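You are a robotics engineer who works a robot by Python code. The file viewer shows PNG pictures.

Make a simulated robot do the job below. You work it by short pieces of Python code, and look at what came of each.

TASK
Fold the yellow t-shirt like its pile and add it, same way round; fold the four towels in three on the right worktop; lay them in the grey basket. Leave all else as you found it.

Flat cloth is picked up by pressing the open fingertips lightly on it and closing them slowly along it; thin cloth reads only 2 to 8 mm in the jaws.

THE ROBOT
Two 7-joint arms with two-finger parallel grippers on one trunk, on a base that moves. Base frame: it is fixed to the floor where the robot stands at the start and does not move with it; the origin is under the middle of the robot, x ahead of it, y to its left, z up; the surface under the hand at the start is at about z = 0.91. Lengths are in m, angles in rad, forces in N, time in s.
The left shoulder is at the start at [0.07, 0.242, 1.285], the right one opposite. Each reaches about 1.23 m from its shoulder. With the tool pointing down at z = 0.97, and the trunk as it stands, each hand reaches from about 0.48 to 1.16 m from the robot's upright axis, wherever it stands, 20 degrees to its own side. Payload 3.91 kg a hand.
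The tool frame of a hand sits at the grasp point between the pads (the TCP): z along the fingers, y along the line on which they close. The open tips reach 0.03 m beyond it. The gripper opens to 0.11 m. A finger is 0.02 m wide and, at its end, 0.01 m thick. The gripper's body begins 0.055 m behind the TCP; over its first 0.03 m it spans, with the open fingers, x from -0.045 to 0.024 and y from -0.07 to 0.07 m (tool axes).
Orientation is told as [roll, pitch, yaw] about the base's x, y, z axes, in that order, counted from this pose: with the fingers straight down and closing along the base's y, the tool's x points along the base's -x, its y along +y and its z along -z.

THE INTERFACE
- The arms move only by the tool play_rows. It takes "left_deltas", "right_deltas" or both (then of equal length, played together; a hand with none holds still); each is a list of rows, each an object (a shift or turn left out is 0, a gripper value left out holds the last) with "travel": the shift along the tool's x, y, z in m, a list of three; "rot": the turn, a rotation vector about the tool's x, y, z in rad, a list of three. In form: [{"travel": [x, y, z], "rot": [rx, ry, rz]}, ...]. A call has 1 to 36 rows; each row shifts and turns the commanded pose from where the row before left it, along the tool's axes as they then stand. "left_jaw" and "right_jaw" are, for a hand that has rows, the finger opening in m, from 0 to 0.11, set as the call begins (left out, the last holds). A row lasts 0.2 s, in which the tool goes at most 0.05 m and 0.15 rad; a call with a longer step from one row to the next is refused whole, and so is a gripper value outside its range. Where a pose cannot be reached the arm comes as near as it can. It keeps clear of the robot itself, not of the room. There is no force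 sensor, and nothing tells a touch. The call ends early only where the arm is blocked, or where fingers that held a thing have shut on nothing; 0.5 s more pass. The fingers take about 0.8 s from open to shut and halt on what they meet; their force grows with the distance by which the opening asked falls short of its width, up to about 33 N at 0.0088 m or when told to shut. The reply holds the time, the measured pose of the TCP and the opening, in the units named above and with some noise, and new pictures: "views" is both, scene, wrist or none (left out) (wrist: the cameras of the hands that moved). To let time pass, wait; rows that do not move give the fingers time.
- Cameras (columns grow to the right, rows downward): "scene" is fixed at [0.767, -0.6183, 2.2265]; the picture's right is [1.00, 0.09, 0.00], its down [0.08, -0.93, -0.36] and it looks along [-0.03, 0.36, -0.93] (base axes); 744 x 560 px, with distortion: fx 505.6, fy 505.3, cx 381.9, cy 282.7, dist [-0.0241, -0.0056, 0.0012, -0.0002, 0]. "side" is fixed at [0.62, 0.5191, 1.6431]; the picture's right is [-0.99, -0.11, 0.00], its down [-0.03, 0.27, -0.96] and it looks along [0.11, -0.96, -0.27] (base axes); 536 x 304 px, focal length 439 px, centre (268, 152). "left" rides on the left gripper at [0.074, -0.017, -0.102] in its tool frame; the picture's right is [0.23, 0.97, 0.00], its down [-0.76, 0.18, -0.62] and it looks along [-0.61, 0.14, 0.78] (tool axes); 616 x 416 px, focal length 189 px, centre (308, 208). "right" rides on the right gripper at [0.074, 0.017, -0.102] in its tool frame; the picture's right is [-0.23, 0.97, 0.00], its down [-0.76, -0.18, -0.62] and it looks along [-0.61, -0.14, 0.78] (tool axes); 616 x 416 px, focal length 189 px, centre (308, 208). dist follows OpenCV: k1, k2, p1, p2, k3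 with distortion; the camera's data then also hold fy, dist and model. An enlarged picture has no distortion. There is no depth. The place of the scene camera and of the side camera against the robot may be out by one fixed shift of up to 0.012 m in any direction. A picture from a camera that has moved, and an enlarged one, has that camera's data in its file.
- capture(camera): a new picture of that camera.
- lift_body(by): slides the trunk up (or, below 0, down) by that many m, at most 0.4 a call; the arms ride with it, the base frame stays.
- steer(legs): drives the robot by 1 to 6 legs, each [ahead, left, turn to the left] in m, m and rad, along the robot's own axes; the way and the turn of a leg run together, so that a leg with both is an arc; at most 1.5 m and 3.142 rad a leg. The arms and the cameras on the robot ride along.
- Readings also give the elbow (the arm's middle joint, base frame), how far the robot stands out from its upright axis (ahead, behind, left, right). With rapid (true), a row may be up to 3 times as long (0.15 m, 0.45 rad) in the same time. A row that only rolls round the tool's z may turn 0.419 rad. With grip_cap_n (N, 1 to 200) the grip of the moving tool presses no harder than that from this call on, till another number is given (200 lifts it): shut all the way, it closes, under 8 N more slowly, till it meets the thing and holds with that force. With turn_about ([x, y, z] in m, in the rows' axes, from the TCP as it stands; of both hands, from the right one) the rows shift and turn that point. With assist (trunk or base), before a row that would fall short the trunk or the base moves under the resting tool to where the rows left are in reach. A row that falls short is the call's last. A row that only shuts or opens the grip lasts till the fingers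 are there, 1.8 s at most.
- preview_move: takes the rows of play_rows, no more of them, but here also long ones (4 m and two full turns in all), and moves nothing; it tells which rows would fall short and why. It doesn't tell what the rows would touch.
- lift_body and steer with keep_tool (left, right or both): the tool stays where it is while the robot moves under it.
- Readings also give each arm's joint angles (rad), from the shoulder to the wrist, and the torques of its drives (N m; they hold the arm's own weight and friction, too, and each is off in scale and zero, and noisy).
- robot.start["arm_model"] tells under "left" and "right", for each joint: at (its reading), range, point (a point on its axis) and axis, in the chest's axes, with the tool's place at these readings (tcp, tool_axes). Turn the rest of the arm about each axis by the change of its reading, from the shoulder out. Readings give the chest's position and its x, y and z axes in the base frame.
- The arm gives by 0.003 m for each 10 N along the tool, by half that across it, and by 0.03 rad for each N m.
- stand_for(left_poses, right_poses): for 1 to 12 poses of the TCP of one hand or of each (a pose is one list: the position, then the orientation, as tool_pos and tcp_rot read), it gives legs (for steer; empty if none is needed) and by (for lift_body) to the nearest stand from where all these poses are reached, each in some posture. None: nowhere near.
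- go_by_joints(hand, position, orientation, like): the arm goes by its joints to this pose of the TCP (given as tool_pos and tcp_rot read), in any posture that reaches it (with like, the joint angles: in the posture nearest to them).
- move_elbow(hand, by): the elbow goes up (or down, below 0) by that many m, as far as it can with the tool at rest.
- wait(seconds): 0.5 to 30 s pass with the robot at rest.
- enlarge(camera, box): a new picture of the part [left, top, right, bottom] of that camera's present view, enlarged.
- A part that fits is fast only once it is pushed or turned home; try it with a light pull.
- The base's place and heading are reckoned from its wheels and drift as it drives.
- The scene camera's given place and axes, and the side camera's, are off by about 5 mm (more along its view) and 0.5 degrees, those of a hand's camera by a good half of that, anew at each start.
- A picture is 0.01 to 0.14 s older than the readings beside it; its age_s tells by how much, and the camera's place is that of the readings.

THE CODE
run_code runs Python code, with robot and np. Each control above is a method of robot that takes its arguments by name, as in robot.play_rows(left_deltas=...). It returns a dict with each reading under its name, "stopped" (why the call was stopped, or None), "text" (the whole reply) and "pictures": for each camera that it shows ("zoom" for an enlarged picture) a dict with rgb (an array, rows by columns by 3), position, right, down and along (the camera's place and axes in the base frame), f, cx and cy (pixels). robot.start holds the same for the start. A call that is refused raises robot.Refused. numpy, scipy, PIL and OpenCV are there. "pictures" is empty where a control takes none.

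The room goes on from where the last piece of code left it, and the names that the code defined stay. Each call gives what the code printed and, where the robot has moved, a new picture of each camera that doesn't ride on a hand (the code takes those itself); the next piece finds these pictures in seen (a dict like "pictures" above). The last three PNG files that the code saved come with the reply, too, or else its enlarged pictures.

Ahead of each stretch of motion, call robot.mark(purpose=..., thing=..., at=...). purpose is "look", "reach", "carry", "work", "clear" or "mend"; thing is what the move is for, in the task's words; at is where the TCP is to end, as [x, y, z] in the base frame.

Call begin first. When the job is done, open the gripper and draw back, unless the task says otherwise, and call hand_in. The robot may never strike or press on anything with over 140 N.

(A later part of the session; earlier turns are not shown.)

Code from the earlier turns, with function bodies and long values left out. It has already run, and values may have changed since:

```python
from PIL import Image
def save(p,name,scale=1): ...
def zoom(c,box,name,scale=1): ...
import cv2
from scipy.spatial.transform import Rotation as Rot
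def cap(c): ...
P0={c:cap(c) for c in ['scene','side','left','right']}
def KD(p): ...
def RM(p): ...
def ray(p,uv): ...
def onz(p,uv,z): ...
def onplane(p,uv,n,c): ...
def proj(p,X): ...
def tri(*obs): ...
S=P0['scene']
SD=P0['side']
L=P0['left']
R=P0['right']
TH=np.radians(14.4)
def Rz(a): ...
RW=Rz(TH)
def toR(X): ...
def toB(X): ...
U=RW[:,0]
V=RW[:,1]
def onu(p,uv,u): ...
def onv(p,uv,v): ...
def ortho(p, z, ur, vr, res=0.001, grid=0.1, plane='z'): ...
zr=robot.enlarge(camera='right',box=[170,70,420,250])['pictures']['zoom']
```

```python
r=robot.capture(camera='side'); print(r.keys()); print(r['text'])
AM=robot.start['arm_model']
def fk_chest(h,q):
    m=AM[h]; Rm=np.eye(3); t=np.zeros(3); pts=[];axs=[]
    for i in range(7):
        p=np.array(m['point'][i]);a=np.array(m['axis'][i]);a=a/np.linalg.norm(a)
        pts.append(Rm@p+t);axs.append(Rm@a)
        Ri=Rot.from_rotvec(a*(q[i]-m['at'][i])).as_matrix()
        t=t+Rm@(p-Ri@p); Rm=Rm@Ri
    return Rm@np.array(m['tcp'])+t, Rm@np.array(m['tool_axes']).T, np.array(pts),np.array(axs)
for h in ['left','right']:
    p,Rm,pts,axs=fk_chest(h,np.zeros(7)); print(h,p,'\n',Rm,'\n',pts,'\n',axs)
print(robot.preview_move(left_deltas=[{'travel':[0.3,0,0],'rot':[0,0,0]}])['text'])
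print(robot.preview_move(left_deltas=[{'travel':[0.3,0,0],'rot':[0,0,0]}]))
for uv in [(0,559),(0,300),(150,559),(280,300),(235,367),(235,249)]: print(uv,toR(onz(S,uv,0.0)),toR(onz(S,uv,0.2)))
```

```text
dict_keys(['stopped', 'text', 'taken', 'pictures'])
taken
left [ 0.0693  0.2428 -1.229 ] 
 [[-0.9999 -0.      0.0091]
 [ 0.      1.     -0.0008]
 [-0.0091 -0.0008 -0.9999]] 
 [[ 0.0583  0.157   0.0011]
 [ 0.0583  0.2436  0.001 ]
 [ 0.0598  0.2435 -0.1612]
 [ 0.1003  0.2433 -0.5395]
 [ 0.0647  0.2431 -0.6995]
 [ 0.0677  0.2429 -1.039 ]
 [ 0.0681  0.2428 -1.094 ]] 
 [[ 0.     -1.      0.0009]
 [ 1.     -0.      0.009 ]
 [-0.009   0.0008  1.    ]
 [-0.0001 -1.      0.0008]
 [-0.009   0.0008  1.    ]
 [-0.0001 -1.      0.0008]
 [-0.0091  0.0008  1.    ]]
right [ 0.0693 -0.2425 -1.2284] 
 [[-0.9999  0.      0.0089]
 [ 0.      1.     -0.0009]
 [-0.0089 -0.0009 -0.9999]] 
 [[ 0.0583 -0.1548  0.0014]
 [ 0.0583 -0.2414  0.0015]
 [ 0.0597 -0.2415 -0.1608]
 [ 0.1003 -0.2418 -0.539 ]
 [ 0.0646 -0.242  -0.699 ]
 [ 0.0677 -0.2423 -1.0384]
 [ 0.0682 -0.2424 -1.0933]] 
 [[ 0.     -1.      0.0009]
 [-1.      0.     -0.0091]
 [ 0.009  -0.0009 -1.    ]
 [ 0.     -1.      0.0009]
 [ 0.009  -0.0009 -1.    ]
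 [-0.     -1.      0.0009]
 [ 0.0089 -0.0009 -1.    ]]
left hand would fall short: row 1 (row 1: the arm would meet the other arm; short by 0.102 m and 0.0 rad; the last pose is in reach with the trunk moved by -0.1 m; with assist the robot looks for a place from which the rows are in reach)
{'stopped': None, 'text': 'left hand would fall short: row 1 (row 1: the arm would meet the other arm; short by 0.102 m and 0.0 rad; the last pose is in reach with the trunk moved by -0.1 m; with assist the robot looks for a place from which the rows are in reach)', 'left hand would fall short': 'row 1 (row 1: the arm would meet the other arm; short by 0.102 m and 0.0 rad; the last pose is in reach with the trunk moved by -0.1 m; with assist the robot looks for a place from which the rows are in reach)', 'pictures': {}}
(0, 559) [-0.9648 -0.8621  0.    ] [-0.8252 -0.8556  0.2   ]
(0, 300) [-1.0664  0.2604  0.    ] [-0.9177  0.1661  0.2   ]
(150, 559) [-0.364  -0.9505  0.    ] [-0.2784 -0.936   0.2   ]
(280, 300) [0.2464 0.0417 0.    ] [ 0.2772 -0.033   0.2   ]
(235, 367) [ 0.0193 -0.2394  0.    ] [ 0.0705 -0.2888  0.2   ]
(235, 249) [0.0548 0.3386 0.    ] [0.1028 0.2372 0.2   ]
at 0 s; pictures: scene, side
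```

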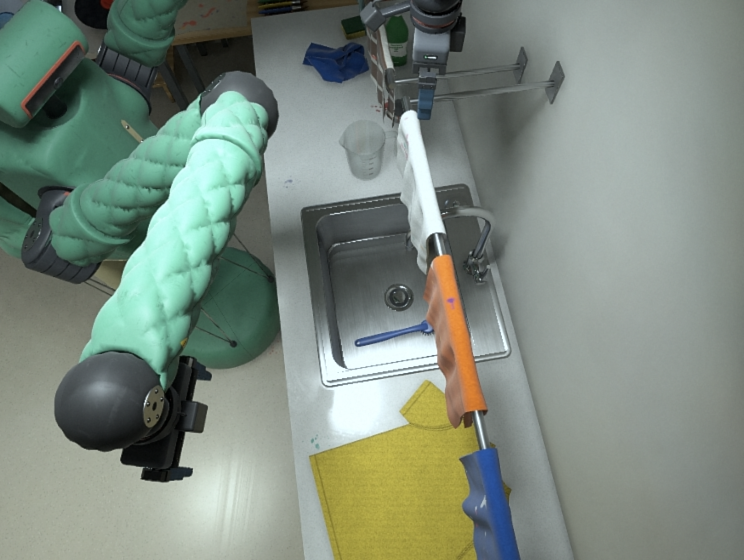

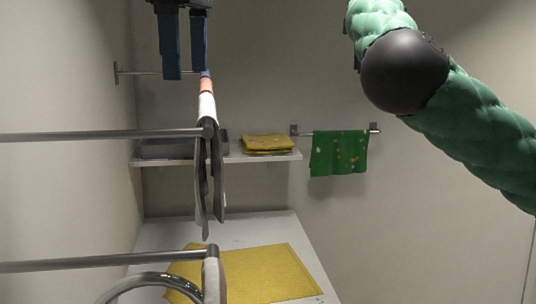

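```python
from scipy.optimize import least_squares
from scipy.spatial.transform import Slerp
from scipy.interpolate import CubicSpline, PchipInterpolator
R0=np.diag([-1.,1,-1])
def rpy2R(r): return Rot.from_euler('xyz',r).as_matrix()@R0
def R2rpy(M): return Rot.from_matrix(M@R0.T).as_euler('xyz')
ST=dict(robot.start)
H=['left','right']
def upd(r):
    for k,v in r.items():
        if k not in('pictures','text'): ST[k]=v
    return r
def pose(h): return toR(ST[h+'_tool_pos']), RW.T@rpy2R(ST[h+'_tcp_rot'])
def stand():
    x,y,t=ST['robot x, y, heading']; p=toR([x,y,0]); return np.array([p[0],p[1],t-TH,ST['chest position'][2]])
def chest(sd):
    Rc=Rz(sd[2])@Rot.from_euler('y',0.016).as_matrix()
    return np.array([sd[0],sd[1],sd[3]])+Rz(sd[2])@np.array([0.022,0.002,0]),Rc
_AM={h:dict(p=np.array(AM[h]['point']),a=np.array(AM[h]['axis'])/np.linalg.norm(AM[h]['axis'],axis=1)[:,None],at=np.array(AM[h]['at']),tcp=np.array(AM[h]['tcp']),T=Rot.from_matrix(np.array(AM[h]['tool_axes']).T).as_matrix(),rg=np.array(AM[h]['range'])) for h in H}
def rod(a,t):
    K=np.array([[0,-a[2],a[1]],[a[2],0,-a[0]],[-a[1],a[0],0]]); return np.eye(3)+np.sin(t)*K+(1-np.cos(t))*K@K
def fk(h,q,sd):
    m=_AM[h]; t,Rm=chest(sd); pts=np.zeros((7,3));axs=np.zeros((7,3))
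    for i in range(7):
        p=m['p'][i];a=m['a'][i]; pts[i]=Rm@p+t;axs[i]=Rm@a
        Ri=rod(a,q[i]-m['at'][i]); t=t+Rm@(p-Ri@p); Rm=Rm@Ri
    return Rm@m['tcp']+t,Rm@m['T'],pts,axs
def ik(h,p,M,sd,q0,it=60):
    q=np.array(q0,float); rg=_AM[h]['rg']
    for _ in range(it):
        pp,MM,pts,axs=fk(h,q,sd)
        e=np.r_[p-pp,0.3*Rot.from_matrix(M@MM.T).as_rotvec()]
        if np.linalg.norm(e)<2e-4: break
        J=np.vstack([np.cross(axs,pp-pts).T,0.3*axs.T])
        w=np.ones(7)
        for k in range(3):
            Jw=J*w; dq=w*(Jw.T@np.linalg.solve(Jw@Jw.T+1e-4*np.eye(6),e))
            s=np.abs(dq).max(); dq*=min(1,0.3/max(s,1e-9))
            bad=((q+dq<rg[:,0]+0.02)&(dq<0))|((q+dq>rg[:,1]-0.02)&(dq>0))
            if not bad.any(): break
            w[bad]=0
        q=np.clip(q+dq,rg[:,0]+0.01,rg[:,1]-0.01)
    return q,np.linalg.norm(e)
def T(yaw=0,lean=0,az=180):
    # fingers down, camera side facing room azimuth yaw+180; wrist leans by 'lean' deg toward azimuth az
    a=np.radians(az); ax=np.array([-np.sin(a),np.cos(a),0])
    return Rot.from_rotvec(ax*np.radians(lean)).as_matrix()@Rz(np.radians(yaw))@R0
BOX={'top':([0.383,-1.35,0],[1.0,0.78,0.91]),'shelf':([0.405,-1.35,1.195],[1.0,-1.10,1.22]),'wallB':([0.998,-2,0],[1.5,2,3]),'wallR':([-2,-2,0],[2,-1.35,3]),
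 'rail':([0.72,-1.06,1.505],[0.746,-0.19,1.535]),'brk':([0.73,-1.035,1.51],[1.0,-1.015,1.53]),'brkL':([0.73,-0.22,1.51],[1.0,-0.2,1.53]),
 'white':([0.70,-0.47,1.345],[0.76,-0.22,1.53]),'orange':([0.70,-0.74,1.345],[0.76,-0.49,1.53]),'blue':([0.70,-1.02,1.345],[0.76,-0.775,1.53]),
 'green':([0.09,-1.32,1.07],[0.335,-1.27,1.27]),'grail':([0.04,-1.35,1.24],[0.42,-1.28,1.27]),'rail2':([0.70,-0.08,1.2],[0.76,0.7,1.435]),
 'basket':([0.655,-1.34,1.22],[0.975,-1.125,1.285]),'pile':([0.43,-1.35,1.22],[0.615,-1.135,1.265]),'tap':([0.72,-0.42,0.91],[0.97,-0.18,1.23]),'jug':([0.5,-0.02,0.91],[0.74,0.16,1.08])}
def handsph(h,p,M):
    sy=-0.017 if h=='left' else 0.017
    L_=[([x,y,-0.07],0.018) for x in(-0.027,0.006) for y in(-0.052,0,0.052)]+[([-0.01,y,-0.105],0.036) for y in(-0.02,0.02)]+[([0,0,-0.145],0.04),([0.082,sy,-0.112],0.026),([0.05,sy,-0.135],0.018),([-0.035,0,-0.12],0.025)]
    return np.array([p+M@np.array(c) for c,_ in L_]),np.array([r for _,r in L_])
def spheres(h,q,sd):
    p,M,pts,_=fk(h,q,sd); C,Rr=handsph(h,p,M); C=list(C);Rr=list(Rr)
    for s in np.linspace(0,1,8): C.append(pts[1]+(pts[3]-pts[1])*s);Rr.append(0.07 if s<1 else 0.062)
    for s in np.linspace(0,1,11)[1:]: C.append(pts[3]+(pts[5]-pts[3])*s);Rr.append(0.062-0.015*s)
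    return np.array(C),np.array(Rr)
def clear(h,q,sd,skip=()):
    C,Rr=spheres(h,q,sd); out={}
    for n,(lo,hi) in BOX.items():
        if n in skip: continue
        d=np.linalg.norm(np.maximum(np.maximum(np.array(lo)-C,C-np.array(hi)),0),axis=1)-Rr; out[n]=d.min()
    return out
def armarm(ql,qr,sd):
    A,a=spheres('left',ql,sd);B,b=spheres('right',qr,sd)
    return (np.linalg.norm(A[:,None]-B[None],axis=2)-a[:,None]-b[None]).min()
for h in H:
    p,M,pts,_=fk(h,ST[h+'_joint angles'],stand()); print(p,pose(h)[0],pts[3],toR(ST[h+'_elbow']))
def allik(h,p,M,sd,n=40,seed=0):
    rng=np.random.default_rng(seed); rg=_AM[h]['rg']; out=[]
    for i in range(n):
        q,e=ik(h,np.array(p),M,sd,rng.uniform(rg[:,0],rg[:,1]))
        if e<1e-3: out.append(q)
    return out
sd=np.array([-0.15,-0.55,np.radians(-25),1.30])
for h,p,M in [('left',[0.72,-0.63,0.94],T(8)),('right',[0.44,-0.75,0.94],T(8))]:
    for q in sorted(allik(h,p,M,sd),key=lambda q:fk(h,q,sd)[2][3][2]): print(h,q.round(2),fk(h,q,sd)[2][3])
```

```text
[ 0.7581 -0.2353  1.6215] [ 0.7609 -0.2378  1.6187] [0.4745 0.1637 1.7054] [0.4629 0.1661 1.708 ]
[ 0.3635 -0.6919  1.5813] [ 0.3662 -0.6942  1.5781] [ 0.463  -0.2353  1.5913] [ 0.4523 -0.2328  1.594 ]
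left [ 0.7   0.55 -0.54  1.64  0.82 -1.97  1.11] [ 0.4342 -0.2567  0.9584]
left [ 0.72  0.58 -0.57  1.64  0.85 -1.95  1.14] [ 0.4399 -0.2481  0.9681]
left [ 0.72  0.58 -0.58  1.64 -2.28  1.95 -2.  ] [ 0.4406 -0.2471  0.9692]
left [ 0.76  0.63 -0.66  1.64  0.93 -1.9   1.18] [ 0.4524 -0.2305  0.9911]
left [ 0.87  0.72 -0.86  1.64 -2.08  1.78 -1.88] [ 0.4762 -0.2017  1.0426]
left [ 0.91  0.74 -0.91  1.64  1.1  -1.75  1.28] [ 0.4818 -0.196   1.0564]
left [ 1.07  0.81 -1.16  1.64 -1.91  1.62 -1.81] [ 0.5034 -0.1789  1.1177]
left [ 1.9   0.67 -2.4   1.64  1.83 -0.95  1.36] [ 0.5461 -0.256   1.4138]
left [ 1.94  0.63 -2.47  1.64  1.88 -0.9   1.34] [ 0.5447 -0.2711  1.4316]
left [ 1.95  0.62 -2.49  1.64 -1.25  0.89 -1.8 ] [ 0.5443 -0.2746  1.4357]
left [ 1.96  0.61 -2.51  1.64  1.91 -0.87  1.33] [ 0.5437 -0.2795  1.4408]
right [ 0.81  0.31 -1.06  1.96  0.93 -1.98  0.74] [ 0.1185 -1.0888  0.9501]
right [ 0.89  0.35 -1.15  1.96 -2.14  1.91 -2.35] [ 0.1298 -1.1145  0.9835]
right [ 0.91  0.36 -1.17  1.96  1.02 -1.89  0.8 ] [ 0.1327 -1.1202  0.9921]
right [ 1.22  0.42 -1.51  1.96 -1.91  1.61 -2.2 ] [ 0.1731 -1.1734  1.1228]
right [ 1.23  0.42 -1.52  1.96 -1.9   1.6  -2.2 ] [ 0.1745 -1.1743  1.1275]
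right [ 1.36  0.42 -1.67  1.96  1.31 -1.48  0.98] [ 0.1913 -1.1807  1.1867]
right [ 2.01  0.1  -2.4   1.96  1.79 -0.72  1.  ] [ 0.2662 -1.0381  1.5005]
right [ 2.06  0.03 -2.47  1.96  1.87 -0.63  0.96] [ 0.2707 -1.0024  1.5276]
at 0 s; pictures: none, as the robot has not moved
```

```python
import time as _t
def best_q(h,p,M,sd,q0,skip=('top',),steps=25,want=0.08):
    # walk along the self-motion and return the posture with best clearance/limit margin
    q,e=ik(h,np.array(p),M,sd,q0)
    if e>1e-3: return None
    rg=_AM[h]['rg']; res=[]
    for sgn in(1,-1):
        qq=q.copy(); prev=None
        for i in range(steps):
            c=clear(h,qq,sd,skip); m=np.minimum(qq-rg[:,0],rg[:,1]-qq).min()
            res.append((min(min(c.values()),want)+0.1*min(m,0.4),qq.copy(),min(c,key=c.get),min(c.values()),m))
            pp,MM,pts,axs=fk(h,qq,sd); J=np.vstack([np.cross(axs,pp-pts).T,axs.T]); n=np.linalg.svd(J)[2][-1]
            if prev is None: n=n*np.sign(n[2])*sgn
            elif n@prev<0: n=-n
            prev=n; q2,e=ik(h,np.array(p),M,sd,np.clip(qq+0.2*n,rg[:,0],rg[:,1]),8)
            if e>1e-3 or np.linalg.norm(q2-qq)<0.08: break
            qq=q2
    return max(res,key=lambda r:r[0])
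QL=np.array([1.3,0.8,-1.5,1.6,-1.7,1.4,-1.8]); QR=np.array([1.36,0.42,-1.67,1.9,1.31,-1.48,0.98])
O=np.array([0.4445,-0.89,0.91]); ya=np.radians(7.7); A_=np.array([np.cos(ya),np.sin(ya),0]);B_=np.array([-np.sin(ya),np.cos(ya),0]);Z=np.array([0,0,1.])
def sh(a,b,z): return O+a*A_+b*B_+z*Z
keys=[('f1 grasp',sh(.32,.22,.03),T(8),sh(.02,.145,.03),T(8)),
      ('f1 top',sh(.32,.11,.16),T(8,15,-82),sh(.02,.11,.09),T(8,15,-82)),
      ('f1 end',sh(.32,-.04,.04),T(8,35,-82),sh(.02,.035,.04),T(8,35,-82)),
      ('f2 grasp',sh(.32,-.20,.03),T(8),sh(.02,-.12,.03),T(8,25,188)),
      ('f2 end',sh(.32,.07,.04),T(8,40,98),sh(.02,0,.04),T(8,40,98)),
      ('h grasp',sh(.02,.07,.03),T(-82,10,98),sh(.02,-.07,.03),T(98,10,-82)),
      ('h end',sh(.42,.07,.04),T(-82,20,30),sh(.42,-.07,.04),T(98,20,-15))]
for sd in [np.array([-0.15,-0.55,np.radians(-25),1.30]),np.array([-0.15,-0.7,np.radians(-15),1.35]),np.array([-0.2,-0.65,np.radians(-25),1.40])]:
    print(sd)
    for n,pl,Ml,pr,Mr in keys:
        a=best_q('left',pl,Ml,sd,QL);b=best_q('right',pr,Mr,sd,QR)
        if a is None or b is None: print(n,a is None,b is None); continue
        print(n,a[1].round(1),a[2],round(a[3],3),'|',b[1].round(1),b[2],round(b[3],3),'arms',round(armarm(a[1],b[1],sd),3))
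```

```text
[-0.15   -0.55   -0.4363  1.3   ]
f1 grasp [ 0.7  0.5 -0.5  1.6 -2.4  2.  -2.1] tap 0.075 | [ 1.8  0.3 -2.1  1.9  1.6 -1.   1. ] shelf 0.099 arms 0.141
f1 top [ 1.4  0.6 -1.4  1.4 -1.8  1.9 -1.8] blue 0.044 | [ 1.8  0.4 -2.1  2.   1.9 -0.9  0.7] shelf 0.095 arms 0.142
f1 end [ 1.6 -0.  -2.3  0.7 -1.2  1.7 -2. ] shelf 0.091 | [ 0.7  0.5 -0.8  1.8  1.5 -1.7  0.5] shelf 0.108 arms 0.138
f2 grasp [ 1.4 -0.1 -1.5  0.3 -1.7  1.4 -2.1] shelf 0.038 | [ 0.6  0.6 -0.7  1.9  0.8 -1.5  0.3] shelf 0.07 arms 0.162
f2 end [ 0.7  0.5 -0.5  1.6 -2.1  1.3 -2.1] tap 0.09 | [ 1.7  0.3 -2.2  1.9  1.2 -1.6  1.1] shelf 0.082 arms 0.139
h grasp [ 1.5  0.6 -1.9  2.  -1.8  1.1 -2.6] white 0.089 | [ 0.8  0.5 -0.8  1.8  1.1 -1.9 -1.2] shelf 0.077 arms 0.063
h end True True
[-0.15   -0.7    -0.2618  1.35  ]
f1 grasp [ 1.   0.8 -1.1  1.6 -2.   1.6 -2. ] tap 0.07 | [ 1.8  0.1 -2.2  1.9  1.5 -0.9  1.3] pile 0.085 arms 0.141
f1 top [ 1.4  0.6 -1.4  1.5 -1.8  1.8 -1.9] orange 0.04 | [ 1.9  0.3 -2.2  2.   1.8 -0.7  1.1] pile 0.079 arms 0.142
f1 end [ 1.5  0.  -2.2  0.9 -1.4  1.7 -1.9] blue 0.083 | [ 0.5  0.3 -0.6  1.9  1.2 -1.8  0.6] green 0.1 arms 0.144
f2 grasp [ 1.3  0.  -1.5  0.7 -1.8  1.4 -2. ] shelf 0.038 | [ 0.3  0.4 -0.5  2.1  0.4 -1.7  0.3] shelf 0.07 arms 0.182
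f2 end [ 0.9  0.7 -1.   1.5 -1.7  1.  -2.2] tap 0.085 | [ 1.8  0.1 -2.4  1.9  1.4 -1.5  1.4] pile 0.094 arms 0.139
h grasp [ 1.7  0.5 -2.2  2.1 -1.8  0.9 -2.7] white 0.12 | [ 0.5  0.4 -0.6  1.9  0.8 -2.  -1.1] shelf 0.078 arms 0.063
h end True True
[-0.2    -0.65   -0.4363  1.4   ]
f1 grasp [ 0.8  0.8 -0.8  1.5 -2.1  1.6 -2.1] tap 0.08 | [ 1.5  0.1 -2.1  1.7  1.5 -1.1  1.1] shelf 0.083 arms 0.141
f1 top [ 1.2  0.7 -1.3  1.4 -1.9  1.8 -1.9] orange 0.039 | [ 1.7  0.2 -2.2  1.8  1.8 -0.8  0.8] shelf 0.095 arms 0.142
f1 end [ 1.5  0.1 -2.2  0.6 -1.4  1.7 -2. ] shelf 0.091 | [ 0.7  0.3 -0.9  1.6  1.3 -1.6  0.4] green 0.082 arms 0.125
f2 grasp [ 1.3 -0.  -1.5  0.4 -1.7  1.3 -2.2] shelf 0.038 | [ 0.6  0.4 -0.8  1.8  0.6 -1.5  0.3] shelf 0.07 arms 0.155
f2 end [ 0.9  0.8 -1.2  1.4 -1.6  0.8 -2.2] tap 0.081 | [ 1.6  0.1 -2.2  1.7  1.2 -1.6  1.2] shelf 0.083 arms 0.139
h grasp [ 1.6  0.7 -2.2  2.  -1.9  0.8 -2.7] white 0.126 | [ 0.6  0.3 -0.8  1.6  0.8 -1.9 -1.3] shelf 0.075 arms 0.063
h end True True
at 0 s; pictures: none, as the robot has not moved
```

```python
CMD={h:pose(h) for h in H}
def resync():
    for h in H: CMD[h]=pose(h)
def interp(start,wps,ts=None):
    P=np.array([start[0]]+[np.array(w[0],float) for w in wps]); Ms=[start[1]]+[w[1] for w in wps]
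    Rs=Rot.from_matrix(np.array(Ms))
    if ts is None:
        d=[max(np.linalg.norm(P[i+1]-P[i]),0.3*(Rs[i].inv()*Rs[i+1]).magnitude(),1e-4) for i in range(len(wps))]
        ts=np.r_[0,np.cumsum(d)];ts=ts/ts[-1]
    f=PchipInterpolator(ts,P); g=Slerp(ts,Rs)
    return lambda s:(f(np.clip(s,0,1)),g(np.clip(s,0,1)).as_matrix())
def ease(n):
    if n<4: return np.arange(1,n+1)/n
    w=np.ones(n); w[0]=0.5; w[-1]=0.4
    if n>7: w[1]=0.85; w[-2]=0.75
    return np.cumsum(w)/w.sum()
def plan(W,v=0.04,w=0.13,ts=None,nmin=1):
    if ts is None and len(W)==2 and len(W['left'])==len(W['right']):
        d=np.zeros(len(W['left']))
        for h in W:
            seq=[CMD[h]]+list(W[h])
            d=np.maximum(d,[max(np.linalg.norm(np.array(seq[i+1][0])-seq[i][0]),0.3*Rot.from_matrix(seq[i][1].T@seq[i+1][1]).magnitude(),1e-4) for i in range(len(d))])
        ts=np.r_[0,np.cumsum(d)];ts/=ts[-1]
    F={h:interp(CMD[h],W[h],ts) for h in W}
    for n in range(nmin,200):
        ss=ease(n); ok=True; PS={}
        for h in W:
            ps=[CMD[h]]+[F[h](s) for s in ss]; PS[h]=ps
            for a,b in zip(ps[:-1],ps[1:]):
                if np.linalg.norm(b[0]-a[0])>v or np.arccos(np.clip((np.trace(a[1].T@b[1])-1)/2,-1,1))>w: ok=False;break
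            if not ok: break
        if ok: return PS
def rows(ps): return [{'travel':(a[1].T@(b[0]-a[0])).tolist(),'rot':Rot.from_matrix(a[1].T@b[1]).as_rotvec().tolist()} for a,b in zip(ps[:-1],ps[1:])]
def sim(PS,skip=('top',),sd=None,q0=None,verbose=True):
    sd=stand() if sd is None else sd; q={h:np.array(ST[h+'_joint angles'] if q0 is None else q0[h]) for h in H}; worst={h:{} for h in H}; aa=9;err={h:0 for h in H}
    n=len(next(iter(PS.values())))
    for i in range(n):
        for h in PS:
            q[h],e=ik(h,*PS[h][i],sd,q[h]); err[h]=max(err[h],e)
            for k,d in clear(h,q[h],sd,skip).items():
                if d<worst[h].get(k,(9,))[0]: worst[h][k]=(round(float(d),3),i)
        aa=min(aa,armarm(q['left'],q['right'],sd))
    if verbose:
        for h in PS: print(' sim',h,'n',n-1,'err %.3f'%err[h],q[h].round(2),'elb',fk(h,q[h],sd)[2][3].round(2),sorted(worst[h].items(),key=lambda x:x[1])[:3])
        print(' arms %.3f'%aa)
    return q
def prev(PS):
    n=len(next(iter(PS.values())))-1; k=int(np.ceil(n/36))
    kw={h+'_deltas':rows(PS[h][::k] if n%k==0 else PS[h][::k]+[PS[h][-1]]) for h in PS}
    print(' preview:',robot.preview_move(**kw)['text'])
def show():
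    for h in H:
        p,M=pose(h); print(' ',h,p,'d',((p-CMD[h][0])*1000).round(1),'rot err %.3f'%Rot.from_matrix(M.T@CMD[h][1]).magnitude(),'w',ST[h+'_grip_width'],'q',np.round(ST[h+'_joint angles'],2),'elb',toR(ST[h+'_elbow']).round(2))
    print('  stand',stand(),'t',ST['time'],'stopped',ST['stopped'])
def play(PS,jaw=None,quiet=False,**kw):
    n=len(next(iter(PS.values())))-1; k=int(np.ceil(n/36)); cuts=np.linspace(0,n,k+1).round().astype(int)
    for a,b in zip(cuts[:-1],cuts[1:]):
        args={h+'_deltas':rows(PS[h][a:b+1]) for h in PS}
        if jaw is not None and a==0:
            for h in PS:
                j=jaw.get(h) if isinstance(jaw,dict) else jaw
                if j is not None: args[h+'_jaw']=j
        r=upd(robot.play_rows(**args,**kw))
        if r['stopped']:
            print('STOPPED',r['text']); resync(); return False
        for h in PS: CMD[h]=PS[h][b]
    global LAST; LAST=r
    if not quiet: show()
    return True
def mark(purpose,thing,p): robot.mark(purpose=purpose,thing=thing,at=[float(x) for x in toB(p)])
PS=plan({'left':[([0.63,-0.06,1.61],T(10,8)),([0.55,0.12,1.55],T(10,20))]},v=0.048)
q=sim(PS);prev(PS)
sd=stand()
pr=np.array([0.50,-0.52,1.48]);Mr=T(-31,25,149)
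q0=np.array(ST['right_joint angles'])
sol=allik('right',pr,Mr,sd,40)
for qq in sorted(sol,key=lambda x:x[2]):
    tr=np.array([fk('right',q0+(qq-q0)*s,sd)[0] for s in np.linspace(0,1,15)])
    print(qq.round(2),fk('right',qq,sd)[2][3].round(2),'umax',tr[:,0].max().round(2),'z',tr[:,2].min().round(2),tr[:,2].max().round(2),'v',tr[:,1].min().round(2),tr[:,1].max().round(2))
```

```text
sim left n 11 err 0.000 [ 2.95  0.9  -2.15  2.12 -0.97  1.6  -1.71] elb [0.33 0.59 1.63] [('rail', (0.135, 2)), ('brkL', (0.14, 1)), ('white', (0.14, 2))]
 arms 0.107
 preview: every row is in reach
[ 2.91  1.03 -2.38  2.07  1.87 -1.49  1.09] [-0.   -0.71  1.57] umax 0.54 z 1.48 2.0 v -0.74 0.08
[ 2.65  1.12 -2.05  2.07 -1.36  1.65 -2.01] [ 0.03 -0.75  1.51] umax 0.5 z 1.48 1.78 v -0.69 -0.12
[ 2.58  1.14 -1.97  2.07  1.77 -1.68  1.14] [ 0.04 -0.75  1.5 ] umax 0.53 z 1.48 2.05 v -0.76 -0.04
[ 1.99  1.15 -1.26  2.07  1.64 -1.94  1.18] [ 0.12 -0.77  1.4 ] umax 0.53 z 1.48 2.07 v -0.8 -0.24
[ 1.95  1.14 -1.21  2.07  1.63 -1.96  1.18] [ 0.12 -0.78  1.39] umax 0.53 z 1.48 2.07 v -0.8 -0.25
[ 1.94  1.14 -1.2   2.07 -1.51  1.96 -1.96] [ 0.12 -0.78  1.39] umax 0.5 z 1.48 1.77 v -0.7 -0.28
[ 1.93  1.14 -1.18  2.07 -1.51  1.97 -1.96] [ 0.13 -0.78  1.39] umax 0.5 z 1.48 1.77 v -0.7 -0.29
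[ 1.89  1.13 -1.13  2.07  1.62 -1.99  1.18] [ 0.13 -0.78  1.38] umax 0.53 z 1.48 2.07 v -0.81 -0.27
[ 0.08  2.53  0.19  2.07  2.22 -1.03  0.85] [-0.06 -0.55  1.73] umax 0.5 z 1.45 1.96 v -0.95 -0.52
[ 0.07  2.48  0.24  2.07 -0.98  1.08 -2.25] [-0.06 -0.57  1.72] umax 0.5 z 1.46 1.75 v -0.8 -0.49
[ 0.07  2.47  0.25  2.07 -0.98  1.09 -2.25] [-0.06 -0.57  1.72] umax 0.5 z 1.46 1.75 v -0.8 -0.49
[ 0.04  2.4   0.31  2.07  2.1  -1.15  0.94] [-0.05 -0.6   1.69] umax 0.5 z 1.44 1.94 v -0.96 -0.52
[-0.04  2.27  0.47  2.07  1.99 -1.29  1.02] [-0.04 -0.66  1.64] umax 0.5 z 1.43 1.91 v -0.97 -0.52
[-0.08  2.22  0.54  2.07 -1.18  1.34 -2.1 ] [-0.03 -0.67  1.62] umax 0.5 z 1.43 1.69 v -0.8 -0.52
[-0.59  2.    1.22  2.07  1.76 -1.7   1.14] [ 0.05 -0.76  1.49] umax 0.5 z 1.32 1.82 v -1.0 -0.52
[-1.13  1.99  1.86  2.07  1.65 -1.93  1.18] [ 0.11 -0.77  1.4 ] umax 0.5 z 1.2 1.81 v -1.0 -0.52
at 0 s; pictures: scene, side
```

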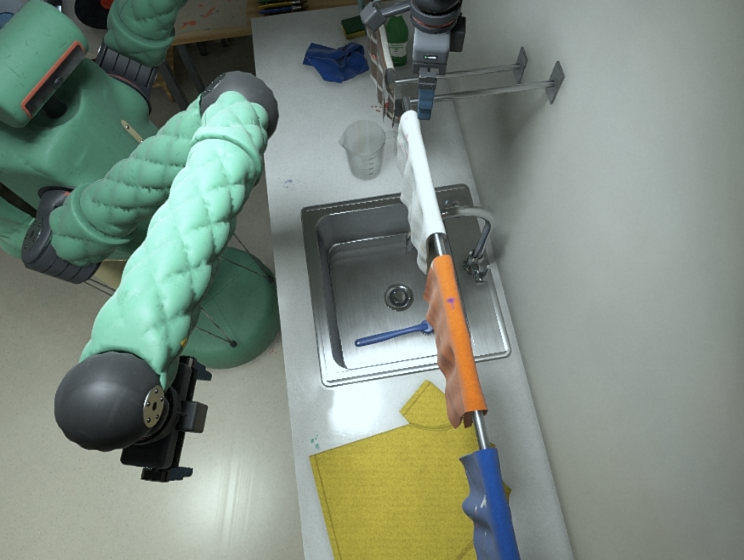

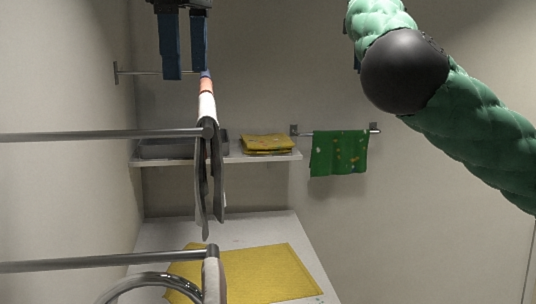

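```python
mark('reach','yellow t-shirt',[0.55,0.12,1.55])
play(PS,views='wrist')
print(LAST['text'])
L1=cap('left'); save(L1,'a.png',2)
```

```text
left [0.549  0.1226 1.5503] d [-1.   2.6  0.3] rot err 0.004 w 0.11 q [ 2.71  0.97 -1.86  2.12 -1.04  1.74 -1.62] elb [0.38 0.59 1.59]
  right [ 0.3677 -0.6915  1.5783] d [1.5 2.7 0.2] rot err 0.002 w 0.11 q [ 2.18 -0.3   1.29  1.7   0.91  1.89  1.55] elb [ 0.45 -0.23  1.59]
  stand [-0.0019 -0.0027 -0.2513  1.2844] t 3.5 stopped None
time: 3.5
left_tool_pos: [0.5013, 0.2553, 1.5503]
left_tcp_rot: [-0.065, -0.34, 0.438]
left_grip_width: 0.11
left_joint angles: [2.714, 0.967, -1.862, 2.124, -1.038, 1.744, -1.616]
left_joint torques: [31.49, -33.01, 14.03, -21.01, -0.64, -0.34, 0.46]
left_elbow: [0.219, 0.668, 1.587]
right_tool_pos: [0.5281, -0.5783, 1.5783]
right_tcp_rot: [0.0, 0.002, 0.0]
right_grip_width: 0.11
right_joint angles: [2.176, -0.304, 1.293, 1.703, 0.908, 1.892, 1.548]
right_joint torques: [38.05, -1.29, -13.94, -11.21, 0.17, -0.12, -0.22]
right_elbow: [0.497, -0.115, 1.593]
left joints allow a turn about the tool's z of: [1.396, -4.712]
trunk travel left (down, up): [-0.73, 0.21]
robot x, y, heading: [-0.0012, -0.0031, 0.0]
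stands out: [0.61, 0.27, 0.76, 0.65]
chest position: [0.0094, 0.0026, 1.2844]
chest axes: [[1.0, 0.0002, -0.0074], [-0.0002, 1.0, -0.002], [0.0074, 0.002, 1.0]]
at 3 s; pictures: scene, side, a.png
```

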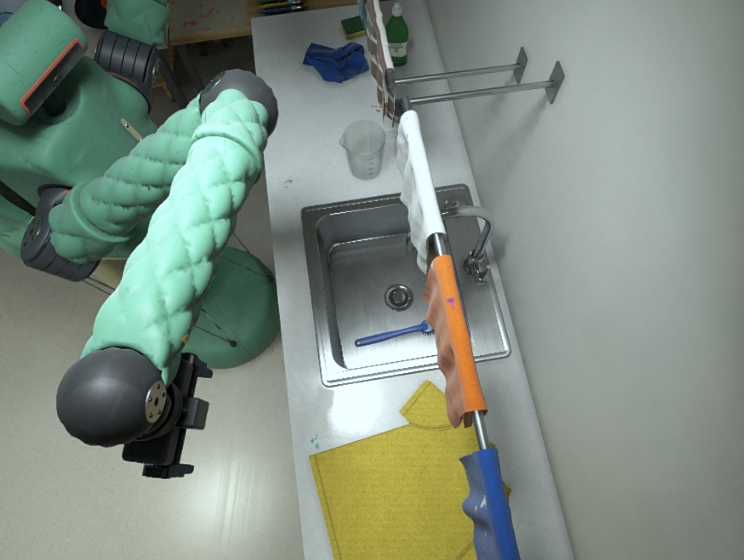

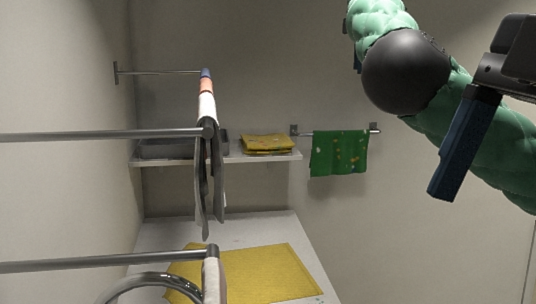

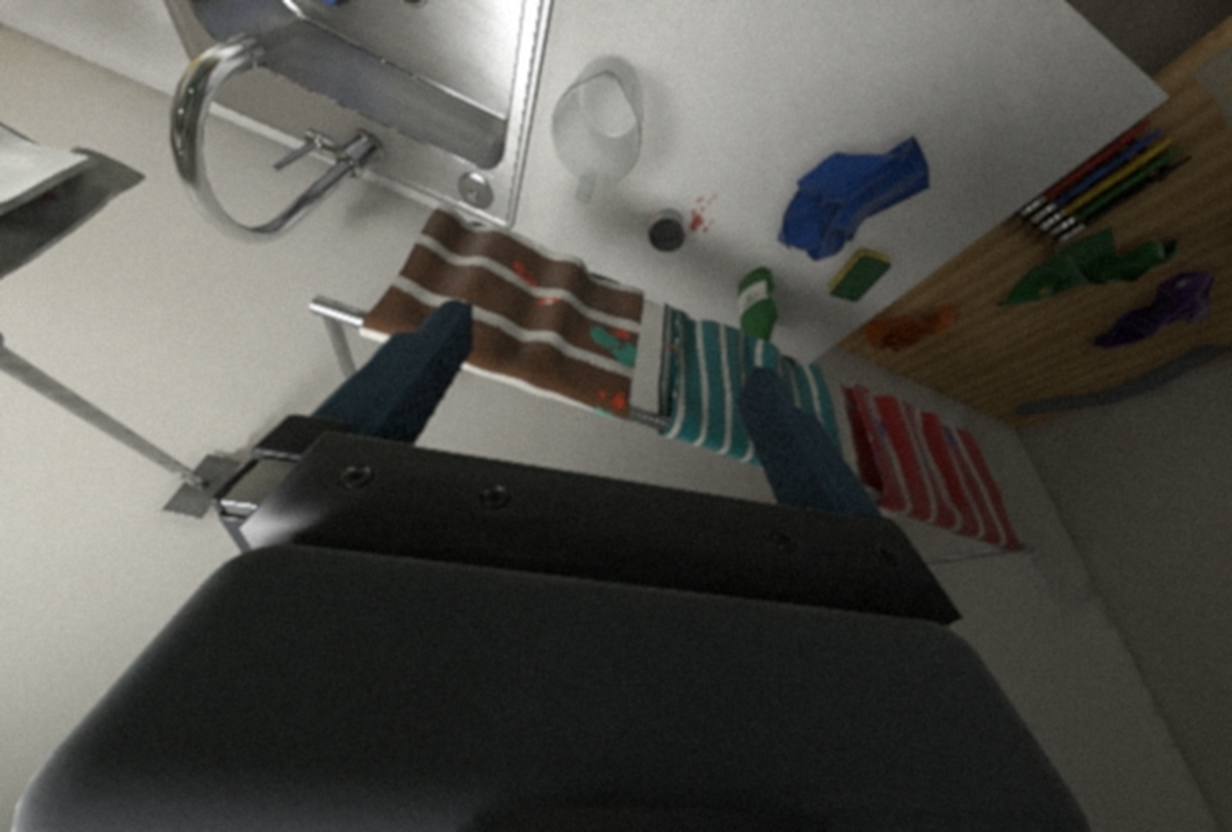

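```python
z1=zoom('left',[150,80,360,230],'a.png',2)
z2=zoom('left',[310,130,530,290],'b.png',2)
for uv in [(362/2,328/2),(625/2,415/2),(668/2,432/2),(880/2,505/2),(1020/2,548/2),(436/2,210/2),(643/2,293/2),(668/2,306/2),(820/2,365/2),(845/2,388/2),(970/2,432/2)]: print(uv,onu(L1,uv,0.725))
```

```text
(181.0, 164.0) [ 0.725  -0.0352  1.4331]
(312.5, 207.5) [0.725  0.1869 1.4318]
(334.0, 216.0) [0.725  0.2316 1.4345]
(440.0, 252.5) [0.725  0.4977 1.4372]
(510.0, 274.0) [0.725  0.7374 1.432 ]
(218.0, 105.0) [ 0.725  -0.0418  1.2688]
(321.5, 146.5) [0.725  0.1873 1.2607]
(334.0, 153.0) [0.725  0.2203 1.2646]
(410.0, 182.5) [0.725  0.4498 1.2534]
(422.5, 194.0) [0.725  0.4874 1.277 ]
(485.0, 216.0) [0.725  0.7386 1.2585]
at 3 s; pictures: a.png, b.png
```

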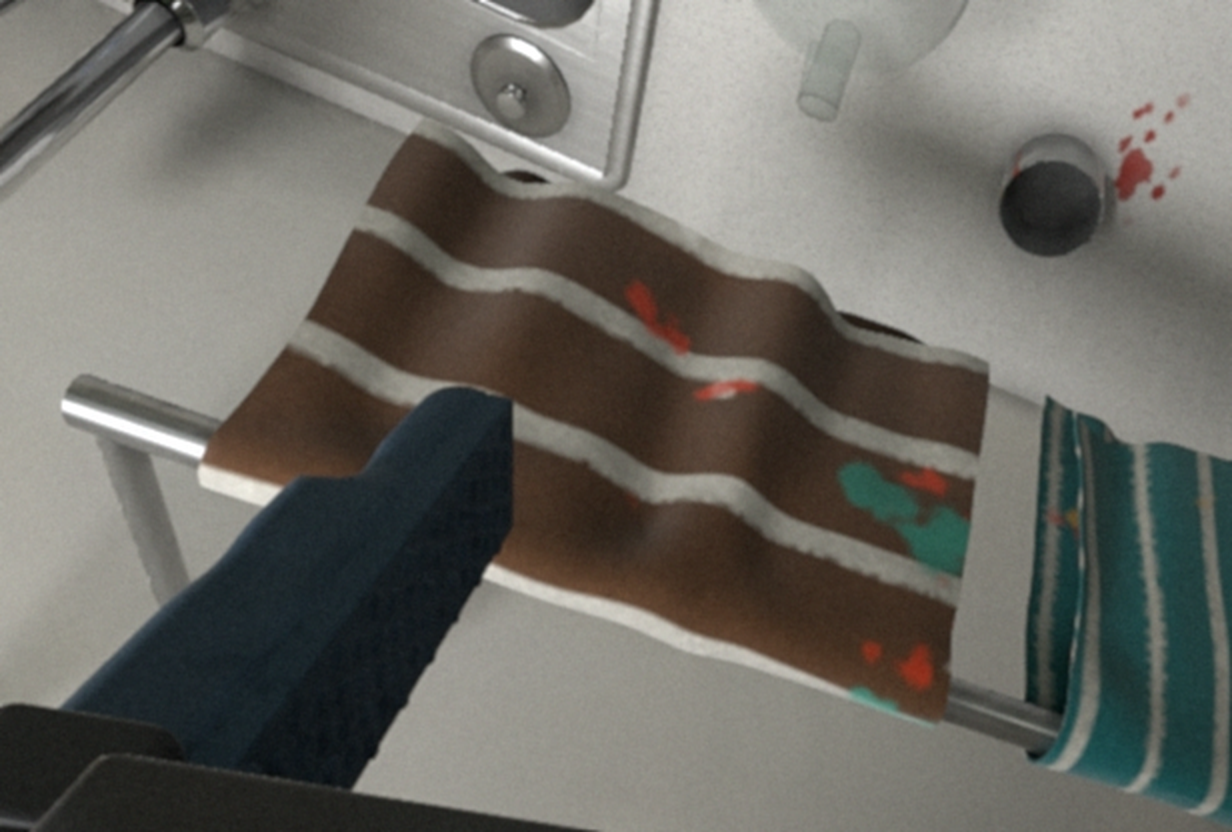

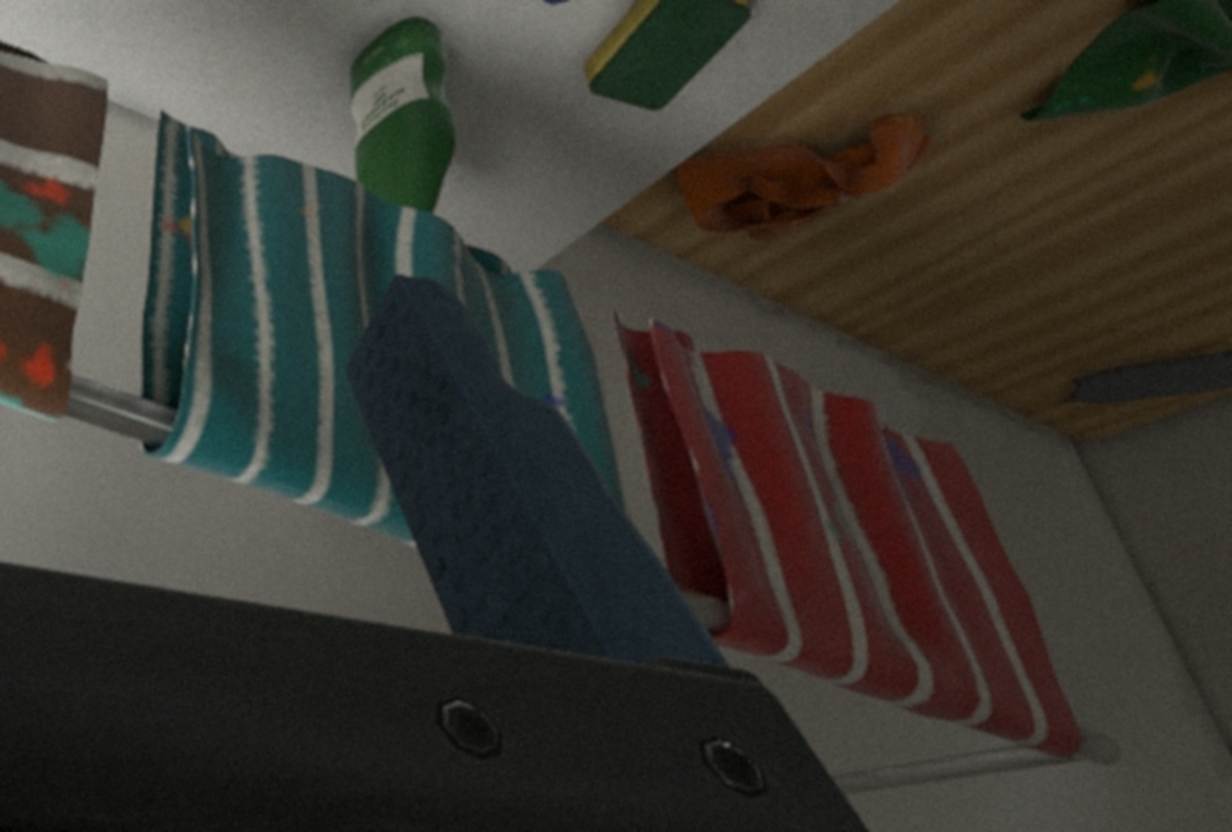

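```python
z1=zoom('scene',[0,0,300,200],'a.png',1.5)
z2=zoom('left',[380,20,616,220],'b.png',2)
z3=zoom('right',[0,90,170,220],'c.png',2)
```

```text
at 3 s; pictures: a.png, b.png, c.png
```

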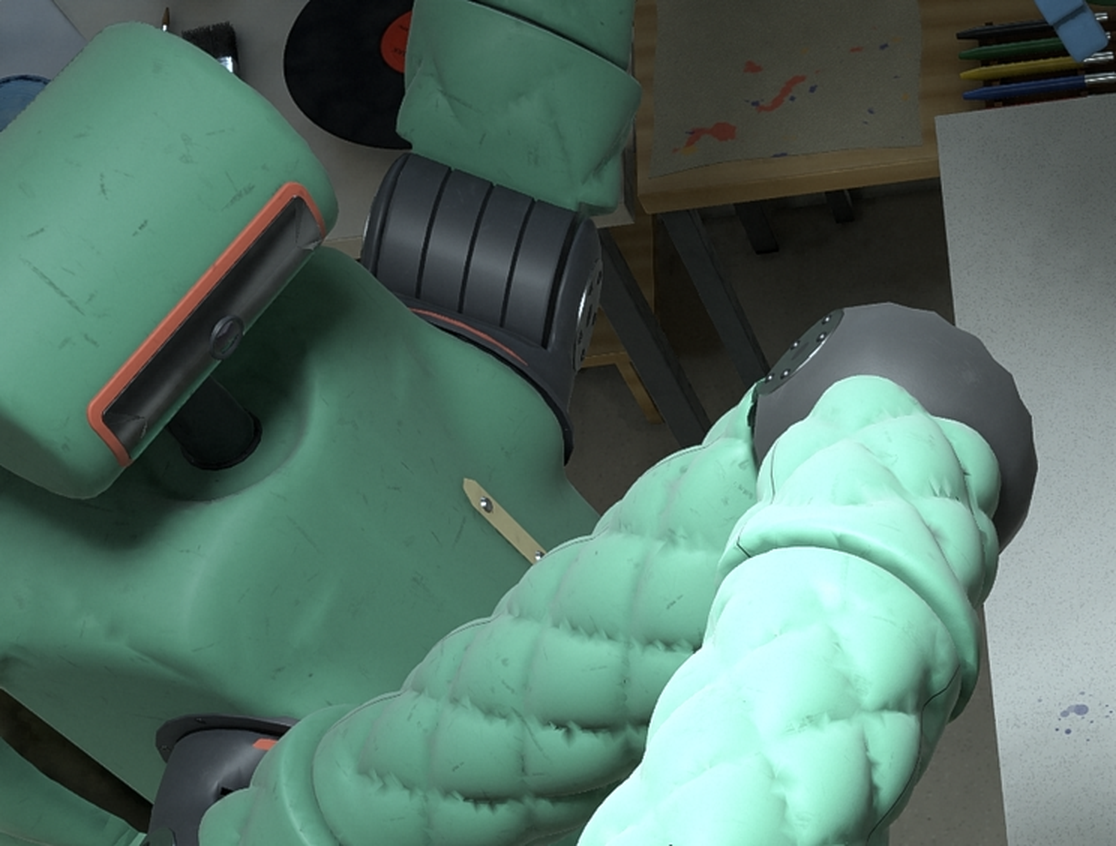

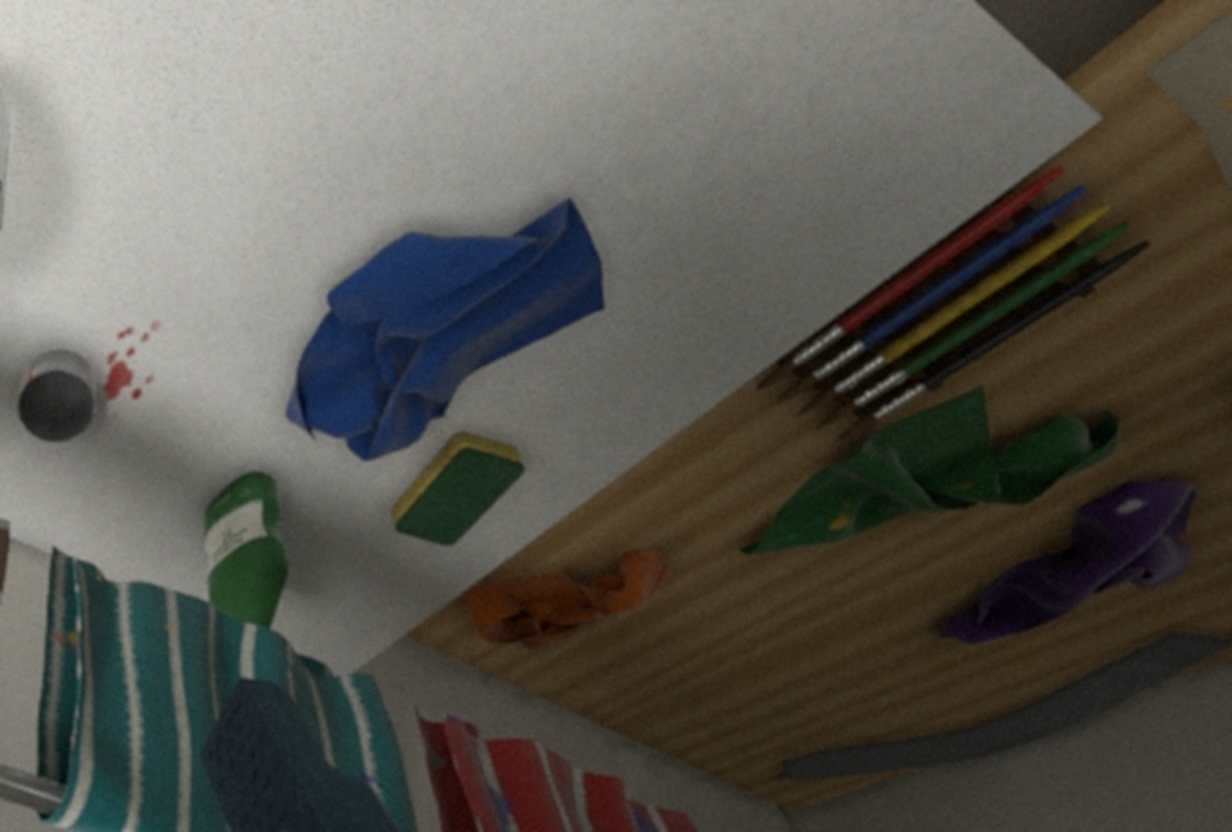

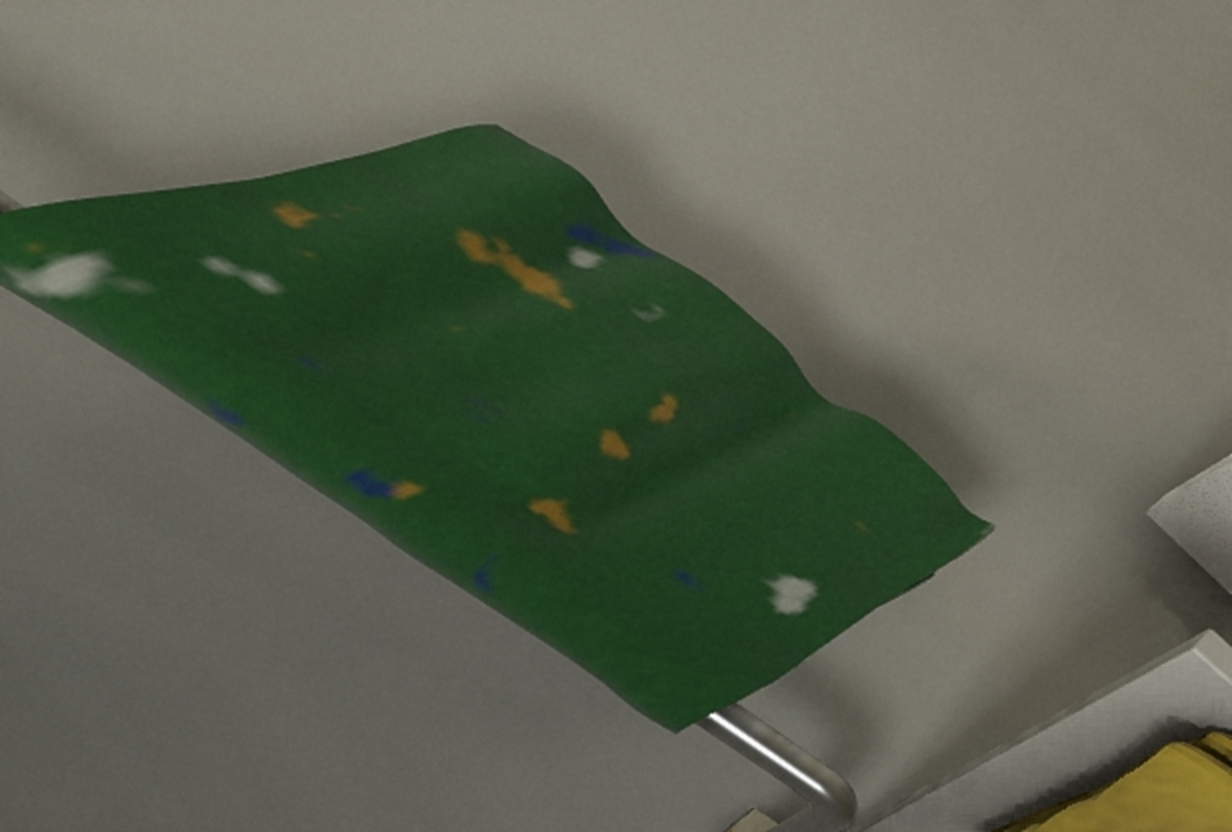

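```python
z1=zoom('scene',[400,340,524,433],'a.png',1.5)
z2=zoom('right',[470,165,616,305],'b.png',2)
z3=zoom('side',[125,115,235,175],'c.png',2)
```

```text
at 3 s; pictures: a.png, b.png, c.png
```

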